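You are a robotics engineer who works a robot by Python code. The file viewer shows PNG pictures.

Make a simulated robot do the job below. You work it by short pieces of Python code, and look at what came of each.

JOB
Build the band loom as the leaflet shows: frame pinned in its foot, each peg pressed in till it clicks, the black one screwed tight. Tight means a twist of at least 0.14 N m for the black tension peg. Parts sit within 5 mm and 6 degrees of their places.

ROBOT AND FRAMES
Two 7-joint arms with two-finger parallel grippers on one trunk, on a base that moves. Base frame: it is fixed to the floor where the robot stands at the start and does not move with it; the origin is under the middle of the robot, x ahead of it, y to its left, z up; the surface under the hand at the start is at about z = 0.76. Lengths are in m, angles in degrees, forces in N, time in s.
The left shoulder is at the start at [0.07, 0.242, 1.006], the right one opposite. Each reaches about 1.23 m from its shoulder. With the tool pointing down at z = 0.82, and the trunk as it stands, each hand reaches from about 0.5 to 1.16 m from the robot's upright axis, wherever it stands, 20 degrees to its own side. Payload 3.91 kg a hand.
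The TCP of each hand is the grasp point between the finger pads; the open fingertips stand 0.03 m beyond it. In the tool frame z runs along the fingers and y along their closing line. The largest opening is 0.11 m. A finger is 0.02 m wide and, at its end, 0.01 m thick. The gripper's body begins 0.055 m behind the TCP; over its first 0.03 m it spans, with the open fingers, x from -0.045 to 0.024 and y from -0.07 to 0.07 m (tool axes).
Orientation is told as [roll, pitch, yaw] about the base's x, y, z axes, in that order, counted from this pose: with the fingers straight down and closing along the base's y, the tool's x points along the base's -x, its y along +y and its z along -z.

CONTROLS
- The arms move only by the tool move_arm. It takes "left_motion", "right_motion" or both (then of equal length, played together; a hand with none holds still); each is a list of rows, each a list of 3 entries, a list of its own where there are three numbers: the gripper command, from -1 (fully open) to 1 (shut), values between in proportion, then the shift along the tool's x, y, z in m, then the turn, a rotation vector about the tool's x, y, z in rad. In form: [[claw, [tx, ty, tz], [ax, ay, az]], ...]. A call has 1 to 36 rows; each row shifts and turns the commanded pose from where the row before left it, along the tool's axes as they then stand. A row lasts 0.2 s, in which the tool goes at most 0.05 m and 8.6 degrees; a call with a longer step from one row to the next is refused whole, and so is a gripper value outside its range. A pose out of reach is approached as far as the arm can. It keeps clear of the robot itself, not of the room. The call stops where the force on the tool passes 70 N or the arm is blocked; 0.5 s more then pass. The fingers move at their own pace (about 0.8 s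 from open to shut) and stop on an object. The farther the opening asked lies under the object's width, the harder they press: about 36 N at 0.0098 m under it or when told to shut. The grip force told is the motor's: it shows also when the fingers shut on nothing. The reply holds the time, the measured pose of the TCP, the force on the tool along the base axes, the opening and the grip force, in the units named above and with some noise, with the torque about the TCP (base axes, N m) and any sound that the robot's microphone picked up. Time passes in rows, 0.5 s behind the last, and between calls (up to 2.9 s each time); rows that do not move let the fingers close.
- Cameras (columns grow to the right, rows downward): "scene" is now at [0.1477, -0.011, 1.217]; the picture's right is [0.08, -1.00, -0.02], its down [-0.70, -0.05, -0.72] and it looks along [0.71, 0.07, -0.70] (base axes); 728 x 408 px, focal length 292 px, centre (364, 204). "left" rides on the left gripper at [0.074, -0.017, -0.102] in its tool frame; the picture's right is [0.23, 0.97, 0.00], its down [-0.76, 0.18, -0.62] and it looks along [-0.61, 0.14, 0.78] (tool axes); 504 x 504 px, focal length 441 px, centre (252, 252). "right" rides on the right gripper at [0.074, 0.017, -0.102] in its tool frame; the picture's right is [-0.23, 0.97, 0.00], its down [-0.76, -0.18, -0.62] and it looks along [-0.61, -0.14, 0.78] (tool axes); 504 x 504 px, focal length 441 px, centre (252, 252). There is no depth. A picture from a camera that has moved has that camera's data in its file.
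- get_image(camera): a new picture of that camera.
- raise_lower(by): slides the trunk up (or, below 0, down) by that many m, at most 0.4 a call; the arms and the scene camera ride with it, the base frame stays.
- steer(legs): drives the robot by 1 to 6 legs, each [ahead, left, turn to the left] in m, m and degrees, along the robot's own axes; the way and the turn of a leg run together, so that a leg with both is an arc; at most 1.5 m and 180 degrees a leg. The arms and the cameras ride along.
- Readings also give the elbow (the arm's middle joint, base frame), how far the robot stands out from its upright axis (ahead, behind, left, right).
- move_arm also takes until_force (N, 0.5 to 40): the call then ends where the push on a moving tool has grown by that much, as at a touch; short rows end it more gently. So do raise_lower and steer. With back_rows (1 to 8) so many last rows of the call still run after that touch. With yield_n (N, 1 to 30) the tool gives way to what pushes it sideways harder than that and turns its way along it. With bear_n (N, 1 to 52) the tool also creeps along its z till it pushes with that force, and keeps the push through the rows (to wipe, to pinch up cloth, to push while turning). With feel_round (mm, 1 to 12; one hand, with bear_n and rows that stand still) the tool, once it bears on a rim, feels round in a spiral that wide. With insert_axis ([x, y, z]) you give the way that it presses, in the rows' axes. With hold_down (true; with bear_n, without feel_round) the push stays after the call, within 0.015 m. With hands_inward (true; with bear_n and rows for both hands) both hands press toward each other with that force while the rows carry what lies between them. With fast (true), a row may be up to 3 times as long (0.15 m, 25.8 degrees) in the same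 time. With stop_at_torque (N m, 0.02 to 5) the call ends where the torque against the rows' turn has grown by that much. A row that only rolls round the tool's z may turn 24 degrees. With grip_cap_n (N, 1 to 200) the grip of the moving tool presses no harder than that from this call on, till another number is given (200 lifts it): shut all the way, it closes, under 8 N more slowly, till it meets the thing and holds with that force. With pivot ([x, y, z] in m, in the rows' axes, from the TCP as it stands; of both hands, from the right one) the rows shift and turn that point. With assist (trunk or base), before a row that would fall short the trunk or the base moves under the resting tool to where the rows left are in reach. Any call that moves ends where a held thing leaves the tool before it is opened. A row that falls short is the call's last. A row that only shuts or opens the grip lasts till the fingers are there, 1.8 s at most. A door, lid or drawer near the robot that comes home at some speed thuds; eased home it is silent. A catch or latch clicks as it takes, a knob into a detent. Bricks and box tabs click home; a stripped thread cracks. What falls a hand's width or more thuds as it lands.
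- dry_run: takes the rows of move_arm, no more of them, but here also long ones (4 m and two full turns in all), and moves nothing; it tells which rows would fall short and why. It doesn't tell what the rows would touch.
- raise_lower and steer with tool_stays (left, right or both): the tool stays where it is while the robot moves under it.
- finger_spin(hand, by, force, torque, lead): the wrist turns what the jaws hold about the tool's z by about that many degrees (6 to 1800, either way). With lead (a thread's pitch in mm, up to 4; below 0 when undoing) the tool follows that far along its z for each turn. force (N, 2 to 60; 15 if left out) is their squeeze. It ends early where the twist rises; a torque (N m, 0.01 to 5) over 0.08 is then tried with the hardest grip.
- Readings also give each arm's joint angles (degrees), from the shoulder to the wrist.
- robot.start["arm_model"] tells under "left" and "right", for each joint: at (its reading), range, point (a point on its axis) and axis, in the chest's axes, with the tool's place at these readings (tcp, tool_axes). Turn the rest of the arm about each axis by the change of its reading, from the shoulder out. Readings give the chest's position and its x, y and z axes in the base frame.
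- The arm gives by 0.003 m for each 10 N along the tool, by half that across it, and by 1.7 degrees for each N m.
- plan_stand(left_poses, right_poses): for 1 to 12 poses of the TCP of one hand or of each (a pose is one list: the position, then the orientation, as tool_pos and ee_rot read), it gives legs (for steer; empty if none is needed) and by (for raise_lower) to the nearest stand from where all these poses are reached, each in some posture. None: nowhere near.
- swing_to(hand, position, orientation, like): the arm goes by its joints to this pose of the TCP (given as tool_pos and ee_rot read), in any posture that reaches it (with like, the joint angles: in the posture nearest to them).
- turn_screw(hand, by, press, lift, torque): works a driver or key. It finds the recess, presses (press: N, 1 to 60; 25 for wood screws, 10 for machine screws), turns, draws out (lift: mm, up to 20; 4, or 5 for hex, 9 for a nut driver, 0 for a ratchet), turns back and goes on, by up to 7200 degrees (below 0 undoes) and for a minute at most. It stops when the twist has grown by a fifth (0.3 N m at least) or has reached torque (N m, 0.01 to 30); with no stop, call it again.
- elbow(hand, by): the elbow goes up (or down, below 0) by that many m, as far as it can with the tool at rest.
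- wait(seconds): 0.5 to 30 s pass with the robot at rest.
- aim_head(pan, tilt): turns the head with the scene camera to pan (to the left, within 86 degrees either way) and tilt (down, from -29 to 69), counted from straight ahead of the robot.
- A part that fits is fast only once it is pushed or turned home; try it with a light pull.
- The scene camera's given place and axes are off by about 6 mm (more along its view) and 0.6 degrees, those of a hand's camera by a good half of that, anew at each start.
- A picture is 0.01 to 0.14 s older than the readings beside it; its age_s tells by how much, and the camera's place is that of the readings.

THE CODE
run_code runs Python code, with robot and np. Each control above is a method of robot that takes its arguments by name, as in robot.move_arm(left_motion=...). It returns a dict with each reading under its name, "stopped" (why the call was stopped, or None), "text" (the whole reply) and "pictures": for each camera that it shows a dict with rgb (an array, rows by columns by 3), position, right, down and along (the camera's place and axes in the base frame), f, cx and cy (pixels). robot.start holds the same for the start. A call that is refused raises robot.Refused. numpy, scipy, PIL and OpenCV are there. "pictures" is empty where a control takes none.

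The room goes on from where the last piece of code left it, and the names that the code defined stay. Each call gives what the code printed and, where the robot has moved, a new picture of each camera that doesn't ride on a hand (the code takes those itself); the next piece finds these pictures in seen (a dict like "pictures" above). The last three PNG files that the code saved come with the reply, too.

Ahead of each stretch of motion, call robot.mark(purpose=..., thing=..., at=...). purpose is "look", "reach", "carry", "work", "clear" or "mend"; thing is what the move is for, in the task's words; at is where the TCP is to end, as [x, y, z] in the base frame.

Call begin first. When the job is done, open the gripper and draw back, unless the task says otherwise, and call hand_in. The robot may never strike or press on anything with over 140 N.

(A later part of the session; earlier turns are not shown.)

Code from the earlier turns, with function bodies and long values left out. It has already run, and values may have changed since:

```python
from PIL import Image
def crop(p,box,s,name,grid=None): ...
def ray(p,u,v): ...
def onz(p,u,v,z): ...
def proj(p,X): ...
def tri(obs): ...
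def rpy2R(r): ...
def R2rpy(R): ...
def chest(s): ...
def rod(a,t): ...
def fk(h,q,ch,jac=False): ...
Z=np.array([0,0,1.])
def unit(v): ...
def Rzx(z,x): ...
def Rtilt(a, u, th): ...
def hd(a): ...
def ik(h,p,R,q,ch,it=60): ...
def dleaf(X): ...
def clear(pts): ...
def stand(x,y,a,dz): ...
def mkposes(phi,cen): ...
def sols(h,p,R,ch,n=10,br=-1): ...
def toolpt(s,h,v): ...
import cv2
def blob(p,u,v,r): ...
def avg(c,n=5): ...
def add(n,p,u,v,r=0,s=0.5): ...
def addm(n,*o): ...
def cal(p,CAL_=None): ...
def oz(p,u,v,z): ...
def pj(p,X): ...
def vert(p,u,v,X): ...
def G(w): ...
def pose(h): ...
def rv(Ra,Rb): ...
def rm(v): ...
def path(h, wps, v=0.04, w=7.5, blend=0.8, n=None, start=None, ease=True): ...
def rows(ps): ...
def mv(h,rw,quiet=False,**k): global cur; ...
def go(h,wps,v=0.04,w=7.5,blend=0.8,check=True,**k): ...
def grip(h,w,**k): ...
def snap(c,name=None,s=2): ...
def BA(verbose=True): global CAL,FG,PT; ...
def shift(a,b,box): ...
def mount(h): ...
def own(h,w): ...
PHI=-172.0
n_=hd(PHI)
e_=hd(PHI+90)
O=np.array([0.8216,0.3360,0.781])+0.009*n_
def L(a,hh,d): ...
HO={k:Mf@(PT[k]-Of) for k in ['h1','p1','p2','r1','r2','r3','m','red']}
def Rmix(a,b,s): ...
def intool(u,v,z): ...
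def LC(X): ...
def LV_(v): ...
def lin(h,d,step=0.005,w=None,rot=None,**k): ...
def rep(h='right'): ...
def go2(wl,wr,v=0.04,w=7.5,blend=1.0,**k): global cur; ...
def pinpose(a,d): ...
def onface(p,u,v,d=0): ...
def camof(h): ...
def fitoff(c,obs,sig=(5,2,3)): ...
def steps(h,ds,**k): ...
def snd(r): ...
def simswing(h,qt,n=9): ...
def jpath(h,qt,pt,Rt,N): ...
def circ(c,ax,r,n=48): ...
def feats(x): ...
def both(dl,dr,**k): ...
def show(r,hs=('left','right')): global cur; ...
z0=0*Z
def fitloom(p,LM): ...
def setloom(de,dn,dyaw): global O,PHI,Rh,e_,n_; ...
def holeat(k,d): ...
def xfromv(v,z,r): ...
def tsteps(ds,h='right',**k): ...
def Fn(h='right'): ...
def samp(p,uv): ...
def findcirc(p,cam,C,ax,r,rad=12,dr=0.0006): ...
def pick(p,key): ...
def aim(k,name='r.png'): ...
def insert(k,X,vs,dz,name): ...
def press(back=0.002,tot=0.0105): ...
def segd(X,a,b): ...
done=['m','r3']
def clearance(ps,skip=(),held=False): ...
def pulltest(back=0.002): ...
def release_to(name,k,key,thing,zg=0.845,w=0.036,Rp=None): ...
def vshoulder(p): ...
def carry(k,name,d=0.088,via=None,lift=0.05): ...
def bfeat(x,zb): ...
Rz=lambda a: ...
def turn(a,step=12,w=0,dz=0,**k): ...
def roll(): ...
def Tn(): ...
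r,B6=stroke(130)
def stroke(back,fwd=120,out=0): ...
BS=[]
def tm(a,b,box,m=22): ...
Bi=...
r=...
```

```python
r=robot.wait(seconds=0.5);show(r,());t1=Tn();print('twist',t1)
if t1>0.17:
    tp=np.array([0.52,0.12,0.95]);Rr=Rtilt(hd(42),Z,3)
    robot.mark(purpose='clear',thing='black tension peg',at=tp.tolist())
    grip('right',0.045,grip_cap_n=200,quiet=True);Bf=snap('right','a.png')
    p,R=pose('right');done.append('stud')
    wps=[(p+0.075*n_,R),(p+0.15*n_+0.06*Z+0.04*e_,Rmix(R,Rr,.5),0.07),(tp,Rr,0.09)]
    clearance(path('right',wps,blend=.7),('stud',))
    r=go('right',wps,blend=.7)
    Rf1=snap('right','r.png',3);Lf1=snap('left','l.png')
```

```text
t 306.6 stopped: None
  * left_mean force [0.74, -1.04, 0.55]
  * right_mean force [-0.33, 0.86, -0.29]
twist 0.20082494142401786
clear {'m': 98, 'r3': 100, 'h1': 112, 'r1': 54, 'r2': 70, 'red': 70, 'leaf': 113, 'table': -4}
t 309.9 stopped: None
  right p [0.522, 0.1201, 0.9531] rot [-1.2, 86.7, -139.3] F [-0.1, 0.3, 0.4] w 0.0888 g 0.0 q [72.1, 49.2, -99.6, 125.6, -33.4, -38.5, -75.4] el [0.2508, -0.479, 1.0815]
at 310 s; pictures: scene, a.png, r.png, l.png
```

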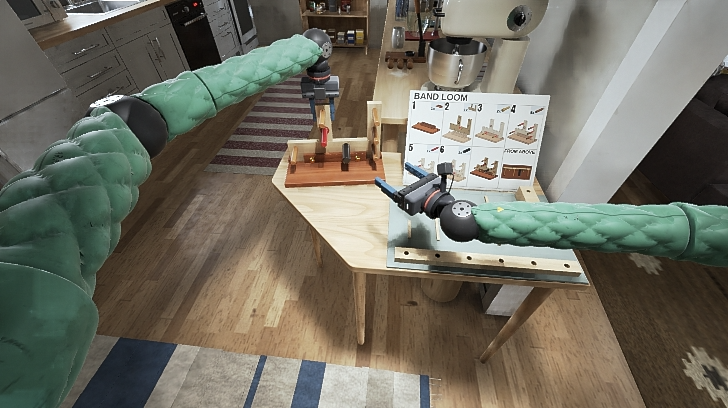

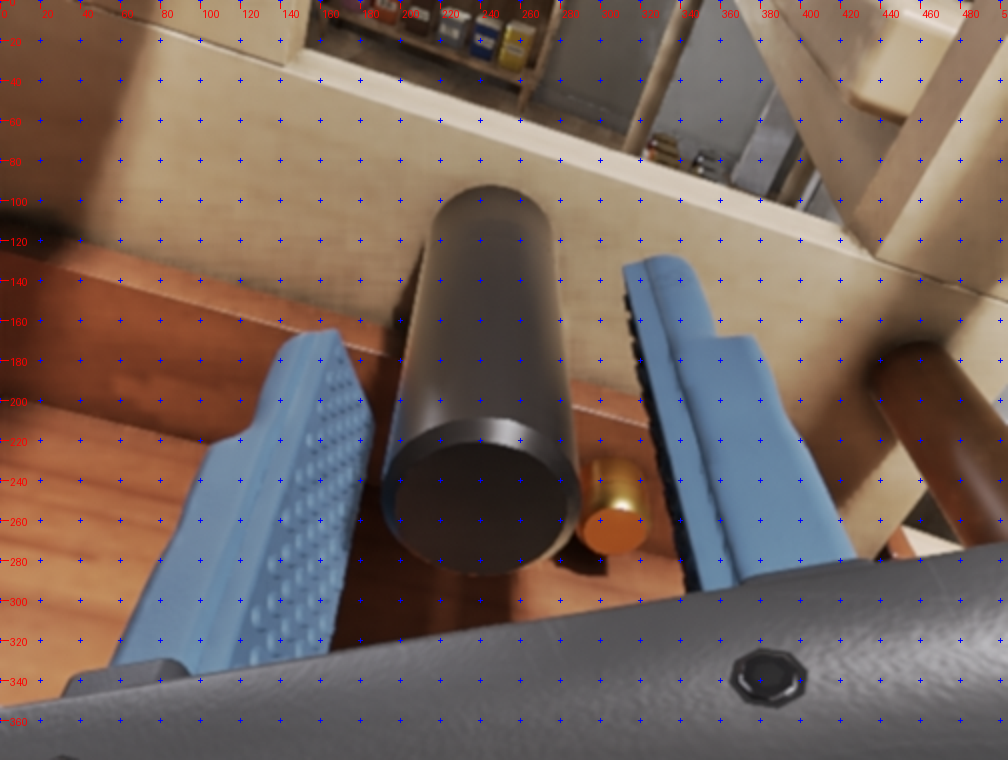

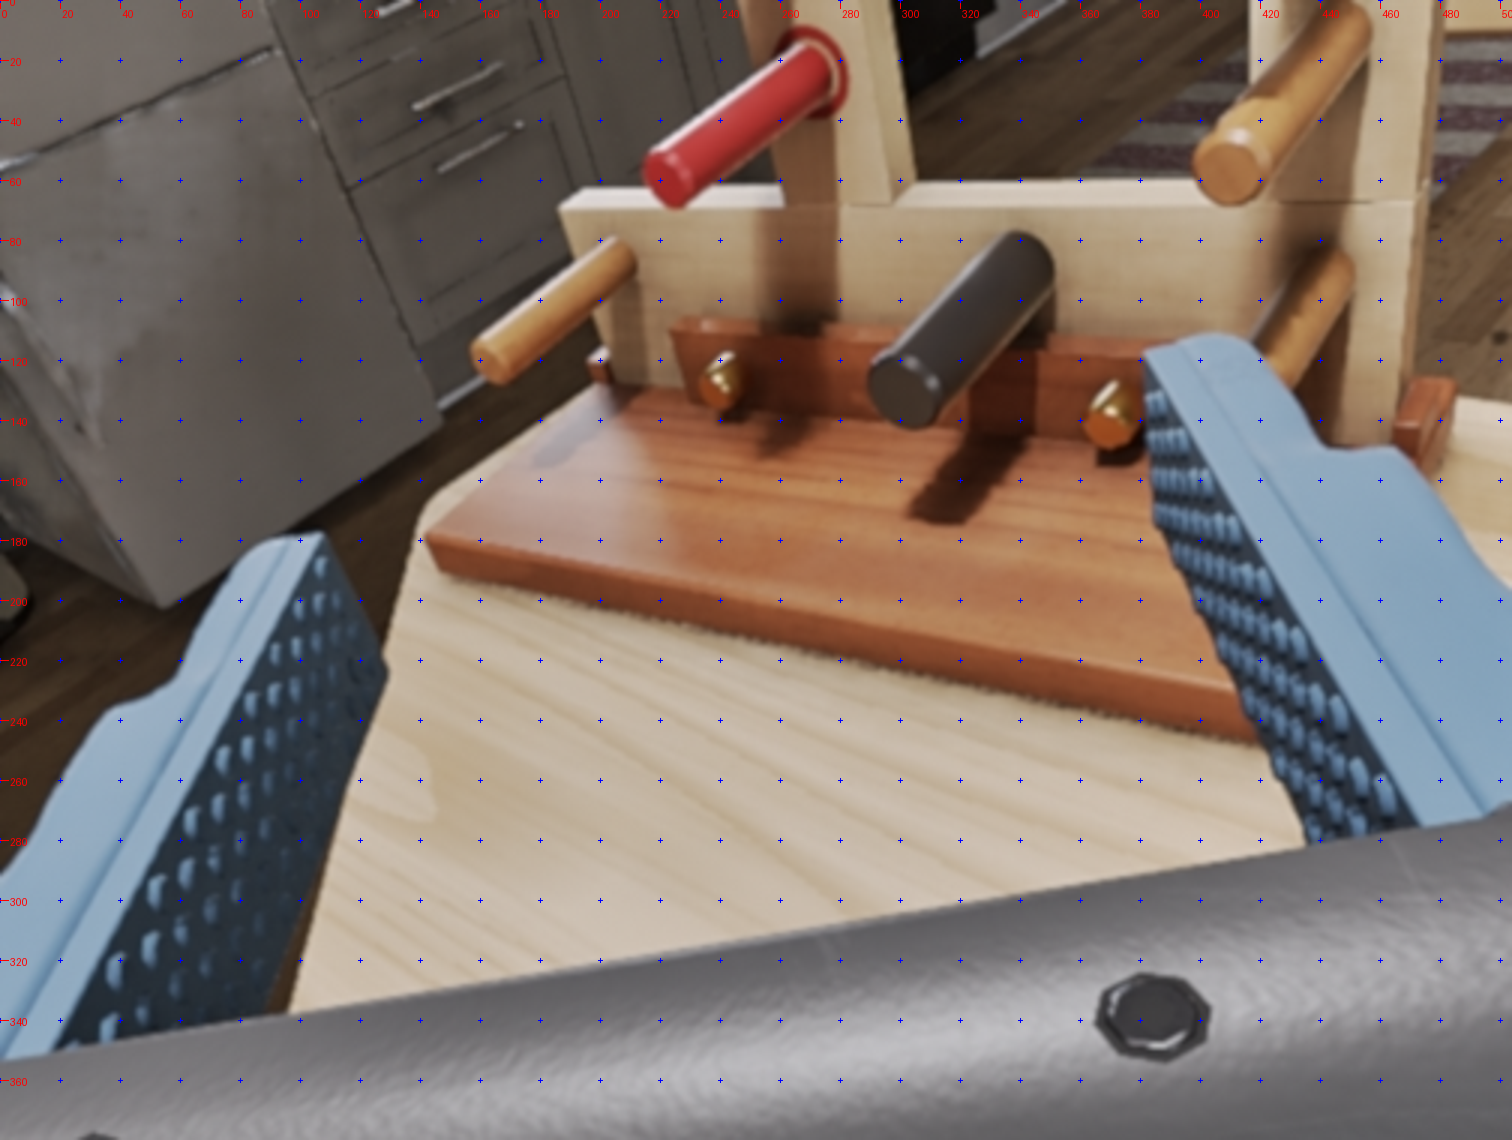

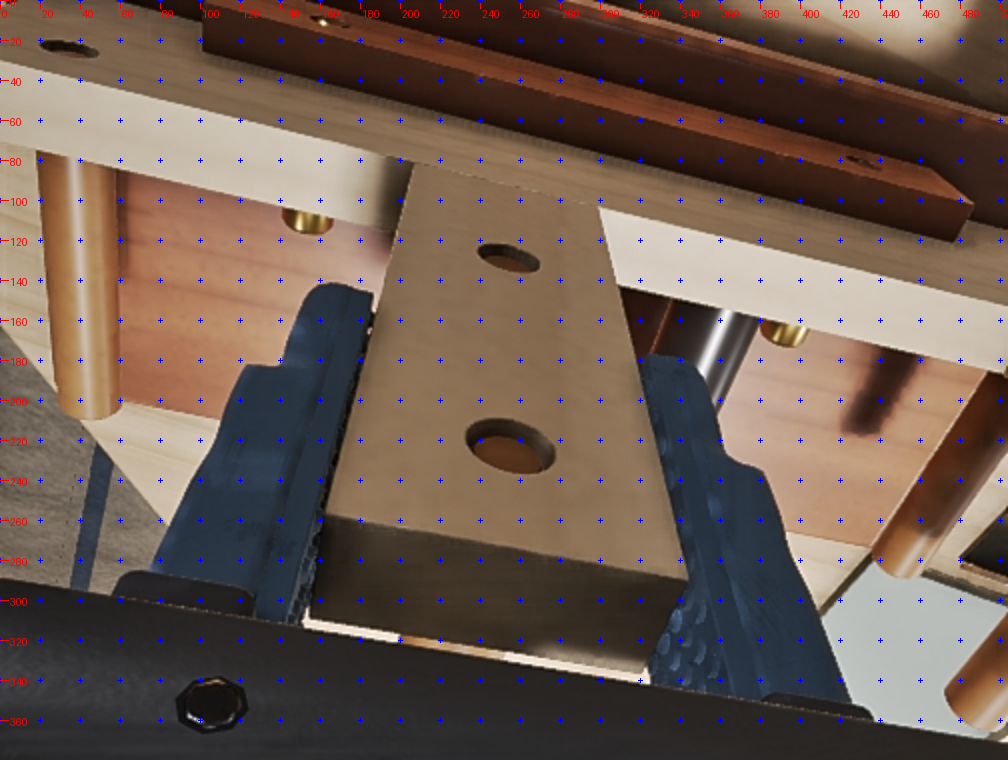

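```python
p,R=pose('left');dA=(22.6-90)-PHI;Q=rm([0,0,np.radians(dA)]);cnow=O-0.009*n_
pT=np.r_[(np.array([0.7053,0.3955,0])+Q@(p-cnow))[:2],p[2]];RT=Q@R;print(dA,pT,R2rpy(RT))
robot.mark(purpose='carry',thing='finished loom, back to where its foot stood',at=pT.tolist())
r=steps('left',[0.003*Z]*4+[z0]*2);rep('left');Lf2=snap('left','l.png');Rf2=snap('right','r.png')
print('post',tm(Lf1,Lf2,(225,200,285,245)),'cheek',tm(Lf1,Lf2,(415,70,480,125)),'pin1',tm(Lf1,Lf2,(135,95,175,122)),'pin2',tm(Lf1,Lf2,(378,152,412,180)))
```

```text
104.514988334485 [0.6793 0.3873 0.9677] [  0.      0.8   -67.185]
t 311.3 stopped: None
  left p [0.8228, 0.3616, 0.9738] rot [-0.6, 1.1, -171.8] F [-0.2, -0.5, -14.4] w 0.0448 g 35.7 q [82.6, 28.7, -79.5, 64.9, 79.6, -92.5, -136.4] el [0.3782, 0.6171, 1.1499]
  * left_mean force [-0.4, 0.26, -14.52]
  * right_mean force [0.38, -0.02, -0.22]
   loom [-26.5 192.8 -12.6] F [  0.47 -14.4    0.27] T [ 0.25 -0.05 -0.31]
post (0.0, 0.0, 1.0) cheek (0.0, -0.25, 0.98) pin1 (0.25, 0.0, 0.99) pin2 (-0.25, 0.0, 0.99)
at 311 s; pictures: scene, l.png, r.png
```

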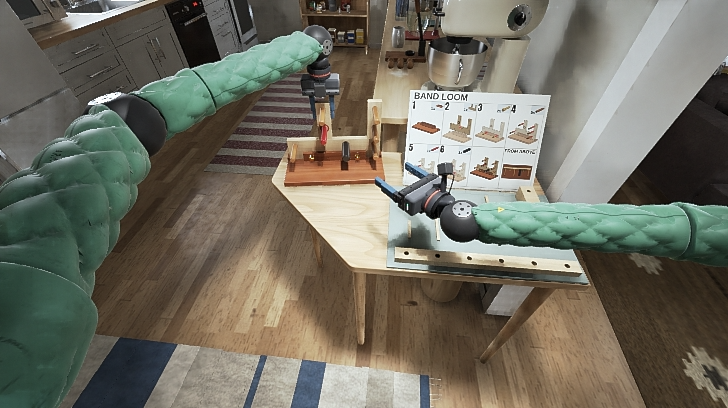

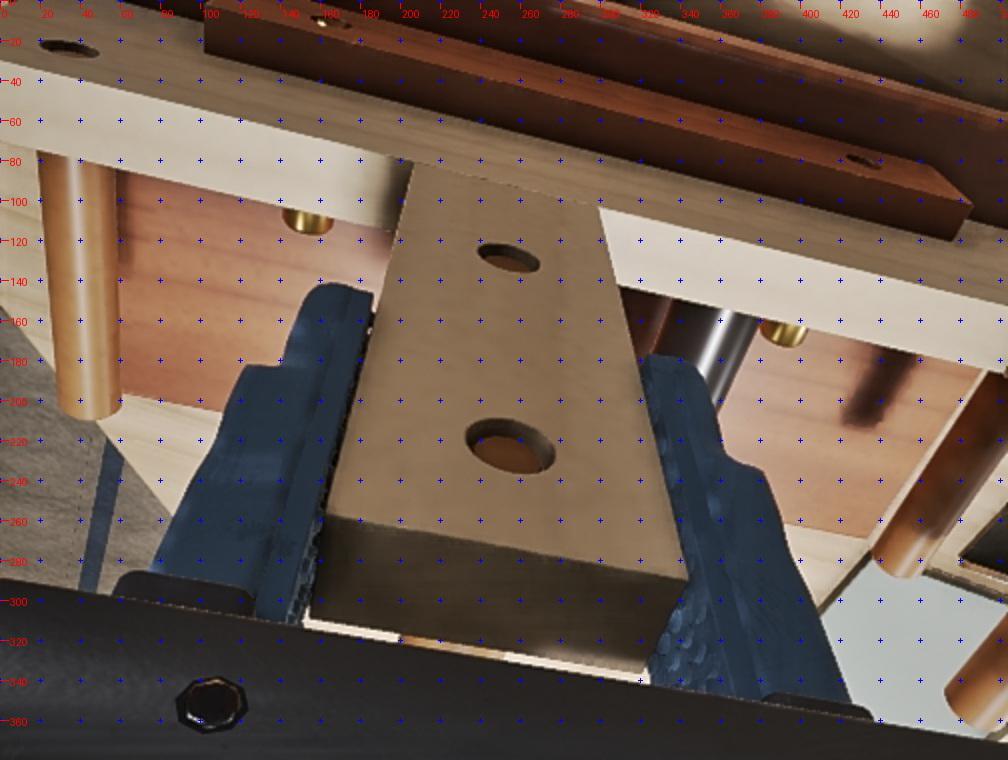

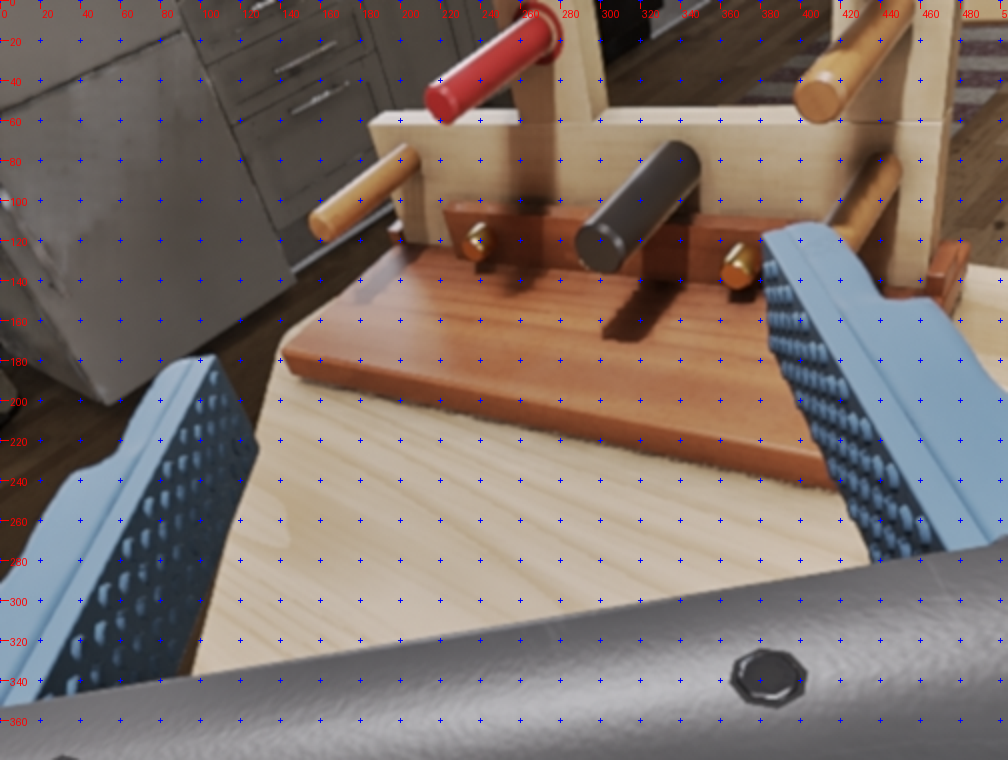

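```python
p1_,R1_=pose('left');cA=cnow+0.046*n_;cB=np.array([0.7053,0.3955,cA[2]])+Q@(0.046*n_)
N=24;wt=np.ones(N);wt[[0,-1]]=.3;wt[[1,-2]]=.65;ts=np.r_[0,np.cumsum(wt)/wt.sum()];ps=[]
for i,t in enumerate(ts):
    q=rm([0,0,np.radians(dA)*t]);ps.append((cA+(cB-cA)*t+q@(p1_-cA)+0.006*min(1,i/3)*Z,q@R1_,0))
rw=rows(ps);print(robot.dry_run(left_motion=rw)['text'],ps[-1][0])
r=mv('left',rw)
if not r['stopped']:
    r=steps('left',[-0.003*Z]*4+[-0.002*Z]*3+[z0]*2)
Lf3=snap('left','l.png');Rf3=snap('right','r.png')
print('post',tm(Lf1,Lf3,(225,200,285,245)),'cheek',tm(Lf1,Lf3,(415,70,480,125)),'pin1',tm(Lf1,Lf3,(135,95,175,122)),'pin2',tm(Lf1,Lf3,(378,152,412,180)))
```

```text
every row is in reach [0.6795 0.3887 0.9798]
t 316.6 stopped: None
  left p [0.6791, 0.39, 0.9804] rot [-1.9, 0.9, -67.1] F [0.2, 0.1, -16.6] w 0.0448 g 36.5 q [77.1, 41.9, -73.9, 90.7, 81.5, -98.6, -20.0] el [0.3092, 0.7264, 1.1193]
t 318.5 stopped: None
  left p [0.678, 0.3903, 0.9698] rot [-0.3, 0.7, -66.9] F [-6.8, 0.1, -2.6] w 0.0448 g 36.4 q [76.2, 42.1, -74.2, 91.3, 79.6, -97.0, -19.6] el [0.3063, 0.7269, 1.1092]
  * left_mean force [-6.13, -0.15, -3.31]
  * right_mean force [-0.36, 0.08, -0.23]
post (0.5, 0.0, 0.96) cheek (3.75, -7.5, 0.95) pin1 (17.5, -2.25, 0.79) pin2 (-12.75, -8.75, 0.43)
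at 319 s; pictures: scene, l.png, r.png
```

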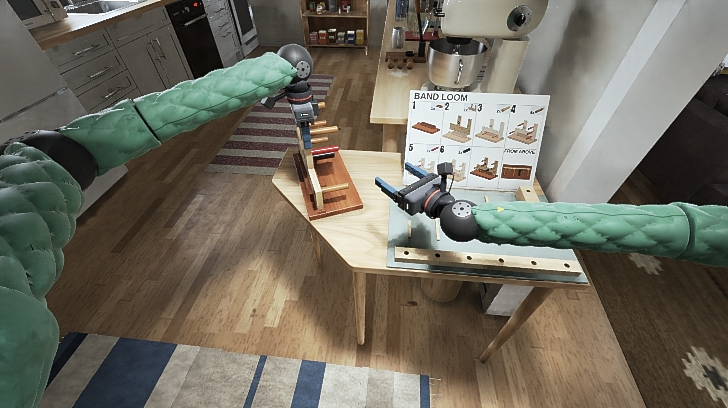

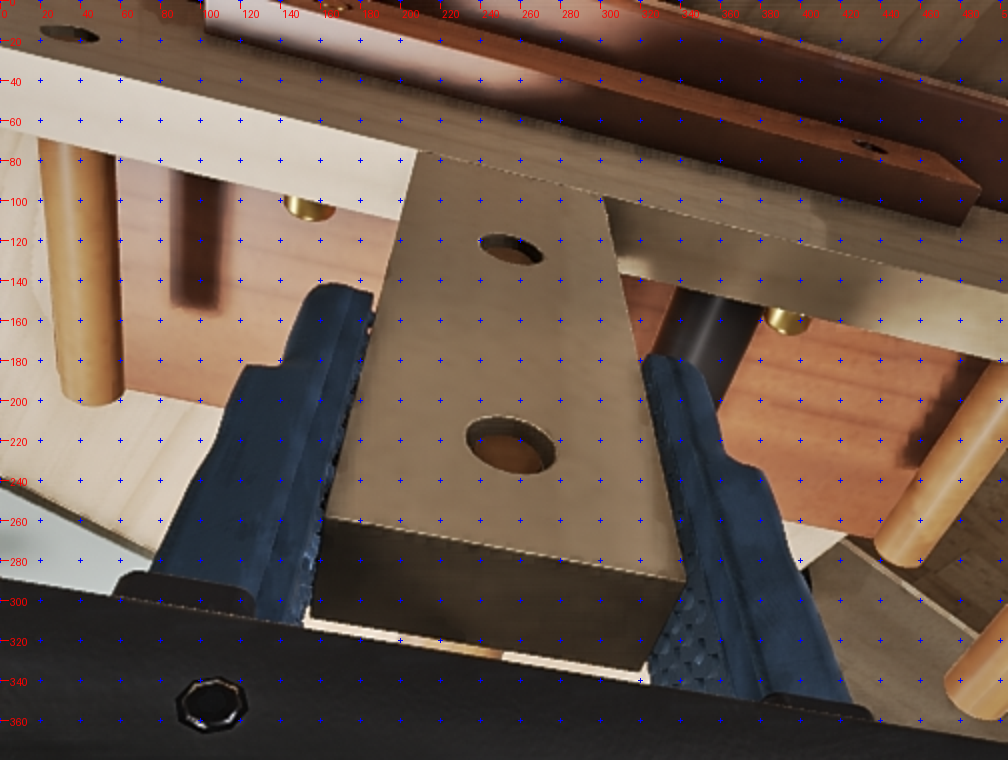

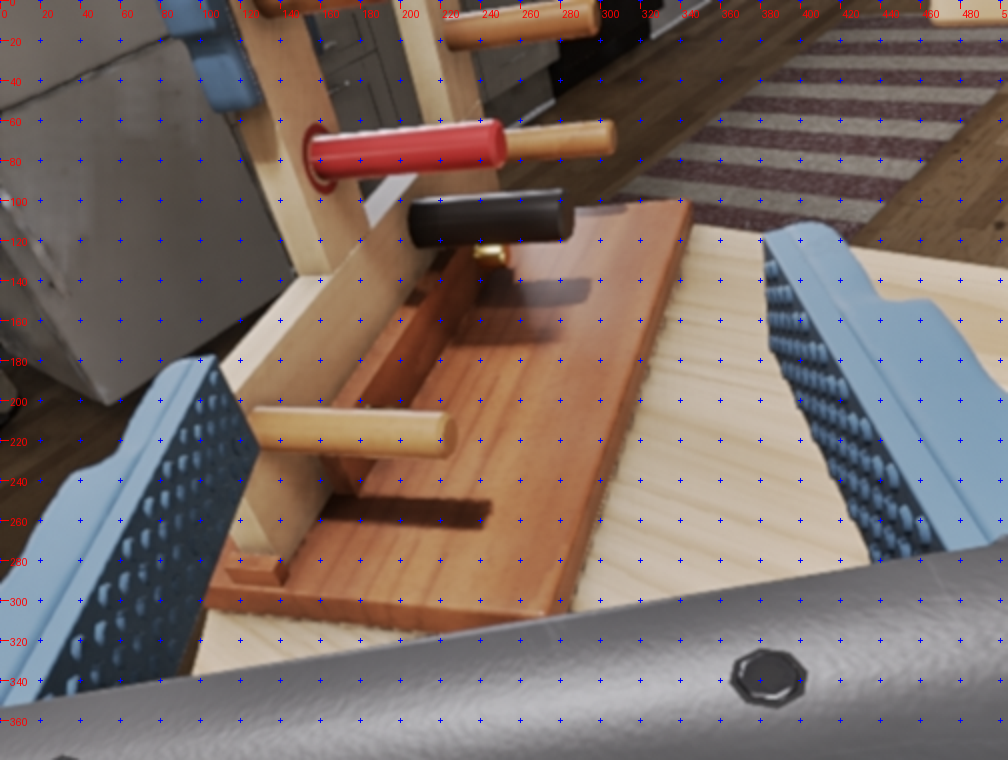

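```python
p,R=pose('left');tp=p+np.array([-0.03,0.06,0.14])
robot.mark(purpose='clear',thing='finished loom',at=tp.tolist())
r=mv('left',[[1,[0,0,0.0015],[0,0,0]],[G(0.05),[0,0,0],[0,0,0]],[G(0.075),[0,0,0],[0,0,0]]])
r=go('left',[(p+0.085*Z,R),(tp,R,0.10)],v=0.03,blend=.7)
Sf=avg('scene');crop(Sf,(260,90,400,235),7,'a.png');Lf4=snap('left','l.png');Rf4=snap('right','r.png')
print([np.round(pj(Sf,PT[k]),1) for k in ('fNL','fNR','fFR')])
```

```text
t 320.2 stopped: None
  left p [0.6797, 0.3887, 0.9666] rot [-1.2, 0.5, -67.2] F [-0.4, -0.5, 0.3] w 0.0749 g 0.1 q [76.1, 41.8, -74.1, 90.7, 80.3, -97.2, -20.2] el [0.3082, 0.7267, 1.1107]
  * left_mean force [0.0, -0.04, 0.12]
  * right_mean force [-0.23, 0.2, 0.04]
t 322.3 stopped: None
  left p [0.6479, 0.4498, 1.1097] rot [-0.1, 0.7, -66.8] F [-0.3, -0.1, -0.3] w 0.1001 g 0.2 q [86.8, 48.6, -74.6, 95.4, 88.5, -103.5, -20.5] el [0.2728, 0.7713, 1.1923]
[array([311. , 215.6]), array([365., 203.]), array([338.1, 145.4])]
at 322 s; pictures: scene, a.png, l.png, r.png
```

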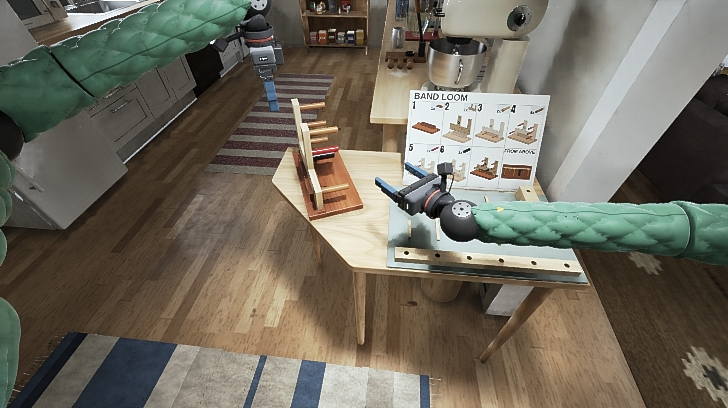

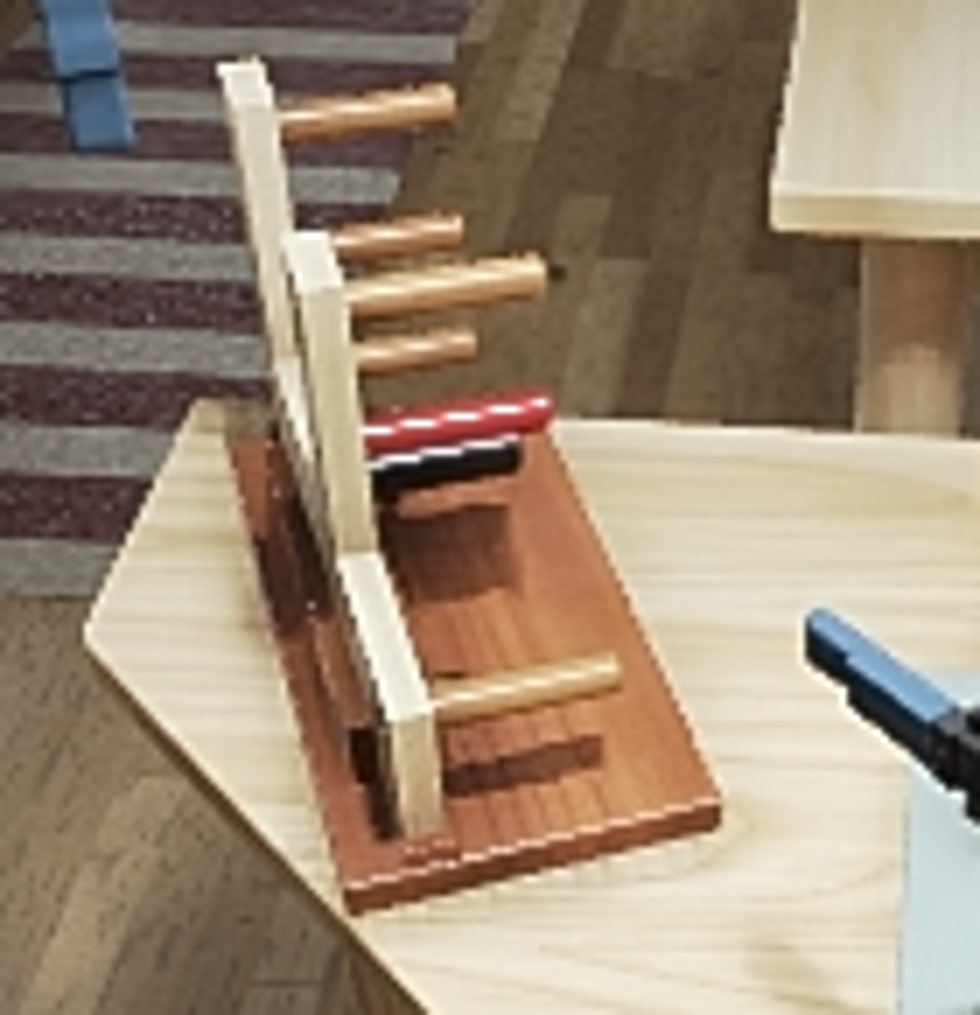

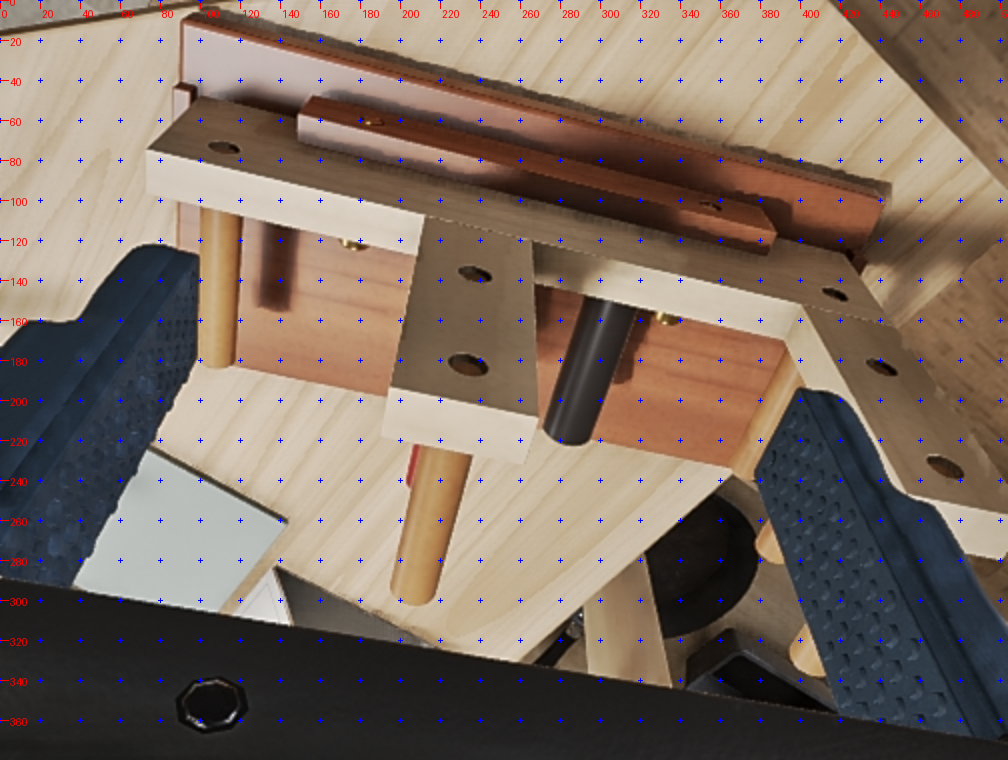

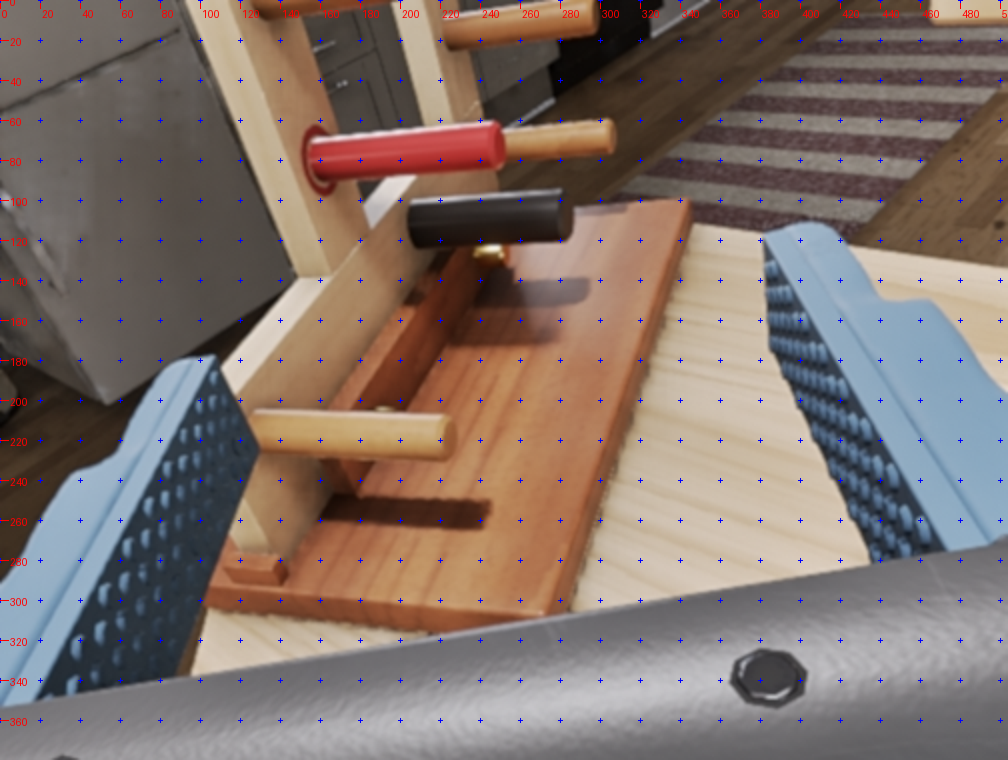

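```python
PHI=-67.4;n_=hd(PHI);e_=hd(PHI+90);O=np.array([0.7053,0.3955,0.781])+0.009*n_
x=fitloom(Lf4,[((-27.7,188.3,-18),234,182),((-27.7,122.2,-18),237.5,136.5),((-135.2,57,-18),112.5,73.7),((137.4,57,-18),417.5,147),((137.4,122.3,-18),441,183.5),((137.4,188.3,-18),472.5,233),((110,34.3,-30.5),388,116),((168,0,121),365,234)])
setloom(x[0],x[2]+100*np.radians(x[4]),x[3])
def over(p,box,s,name):
    im=np.ascontiguousarray(np.array(Image.fromarray(p['rgb']).crop(box).resize(((box[2]-box[0])*s,(box[3]-box[1])*s),Image.BICUBIC)))
    for k in HO:
        d,r_=(0.029,.0075) if k in('p1','p2') else (0.084,.013) if k=='stud' else (0.084,.009)
        pts=(np.array([pj(p,q) for q in circ(holeat(k,d),n_,r_)])-box[:2])*s;cv2.polylines(im,[pts.astype(np.int32)],True,(0,255,0),1)
    Image.fromarray(im).save(name)
over(Lf4,(60,40,504,350),3,'l.png');over(Sf,(280,90,375,225),8,'a.png');over(Rf4,(100,0,360,320),3,'r.png')
```

```text
loom de,dh,dn,dyaw,lean [-1.43 -1.52 -6.98  0.01  1.27] [-0.1 -1.3 -0.2 -0.6 -0.3 -1.6 -1.3  0.4 -1.6  0.3 -1.6  0.1  0.4  1.6  7.8  2.7]
at 322 s; pictures: l.png, a.png, r.png
```

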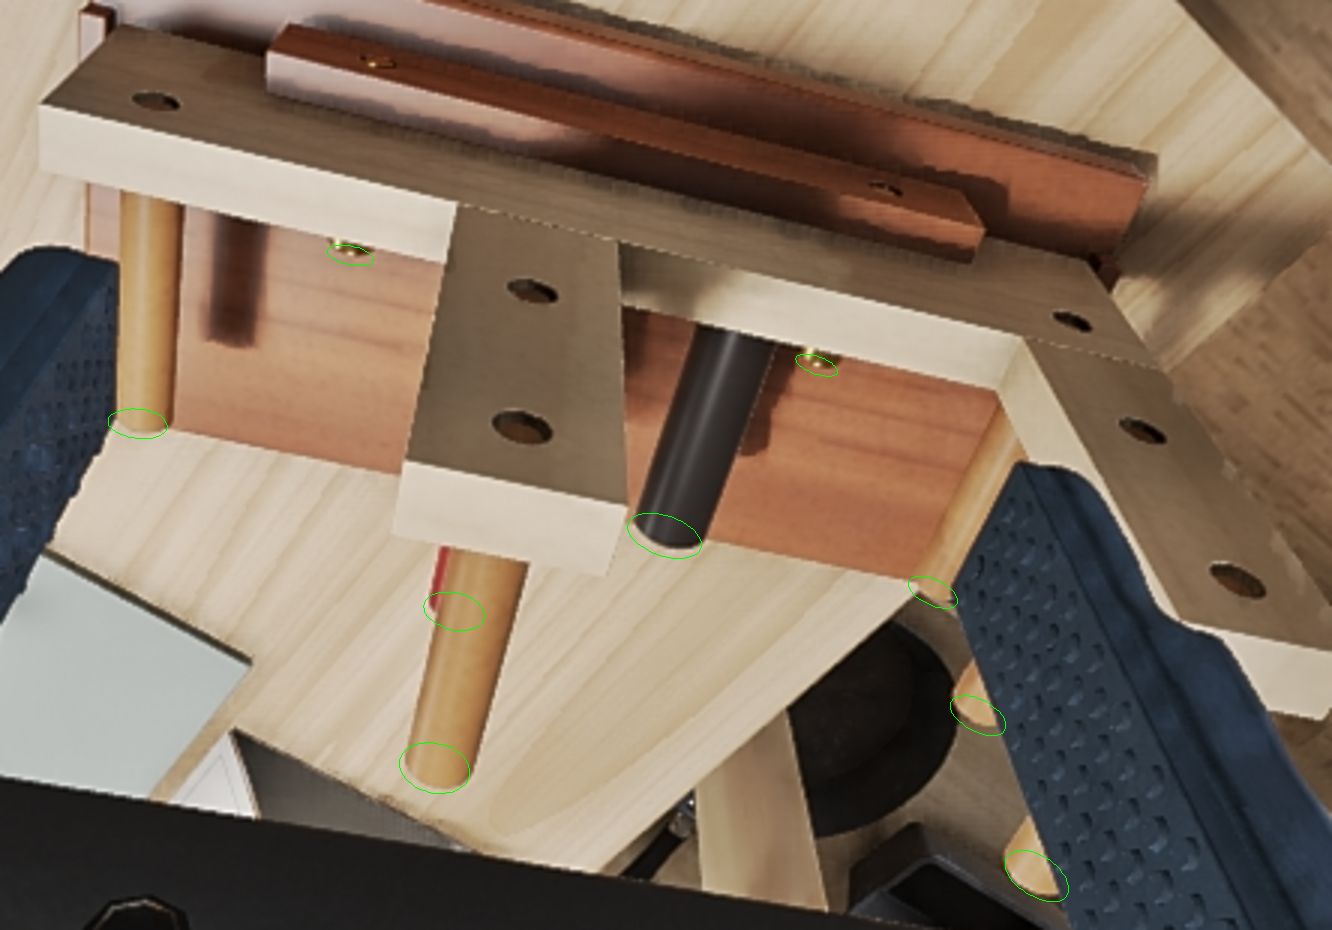

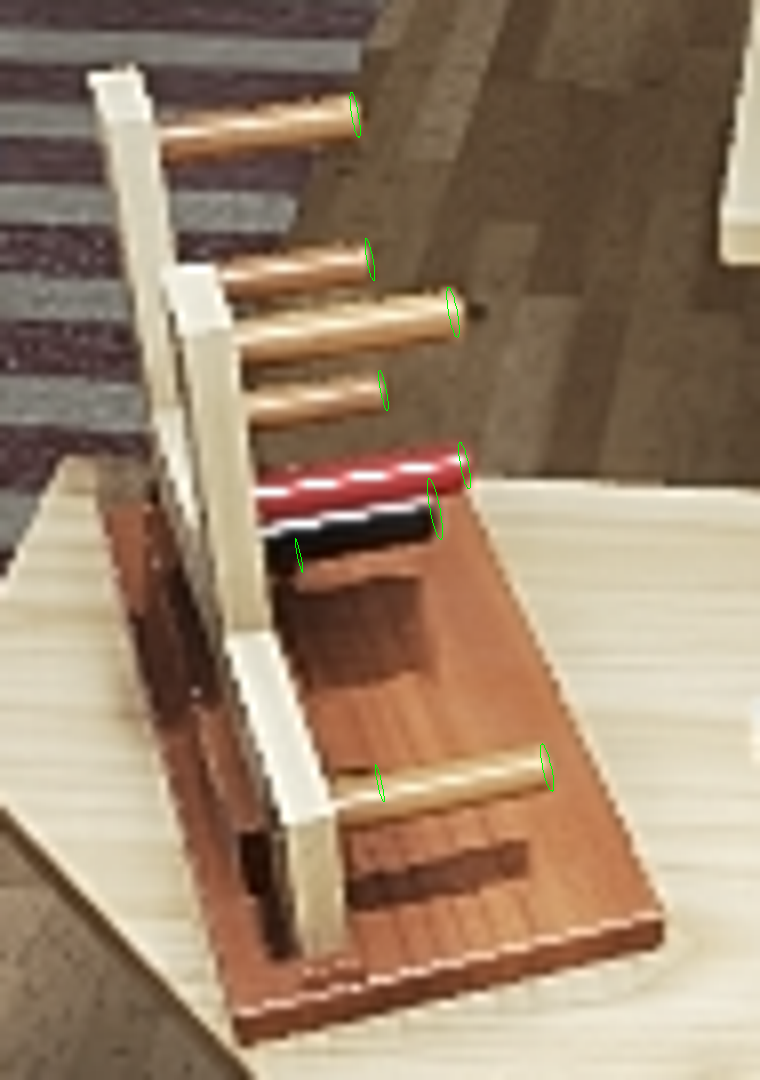

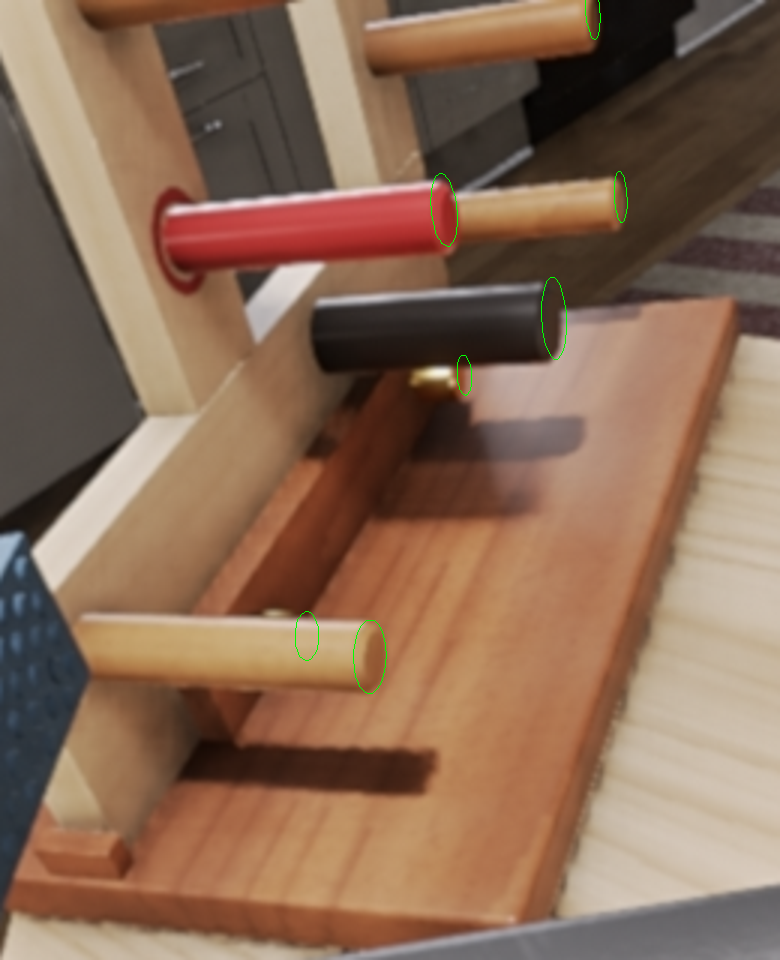

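Request:
hand_in()

```text
Handed in.
```

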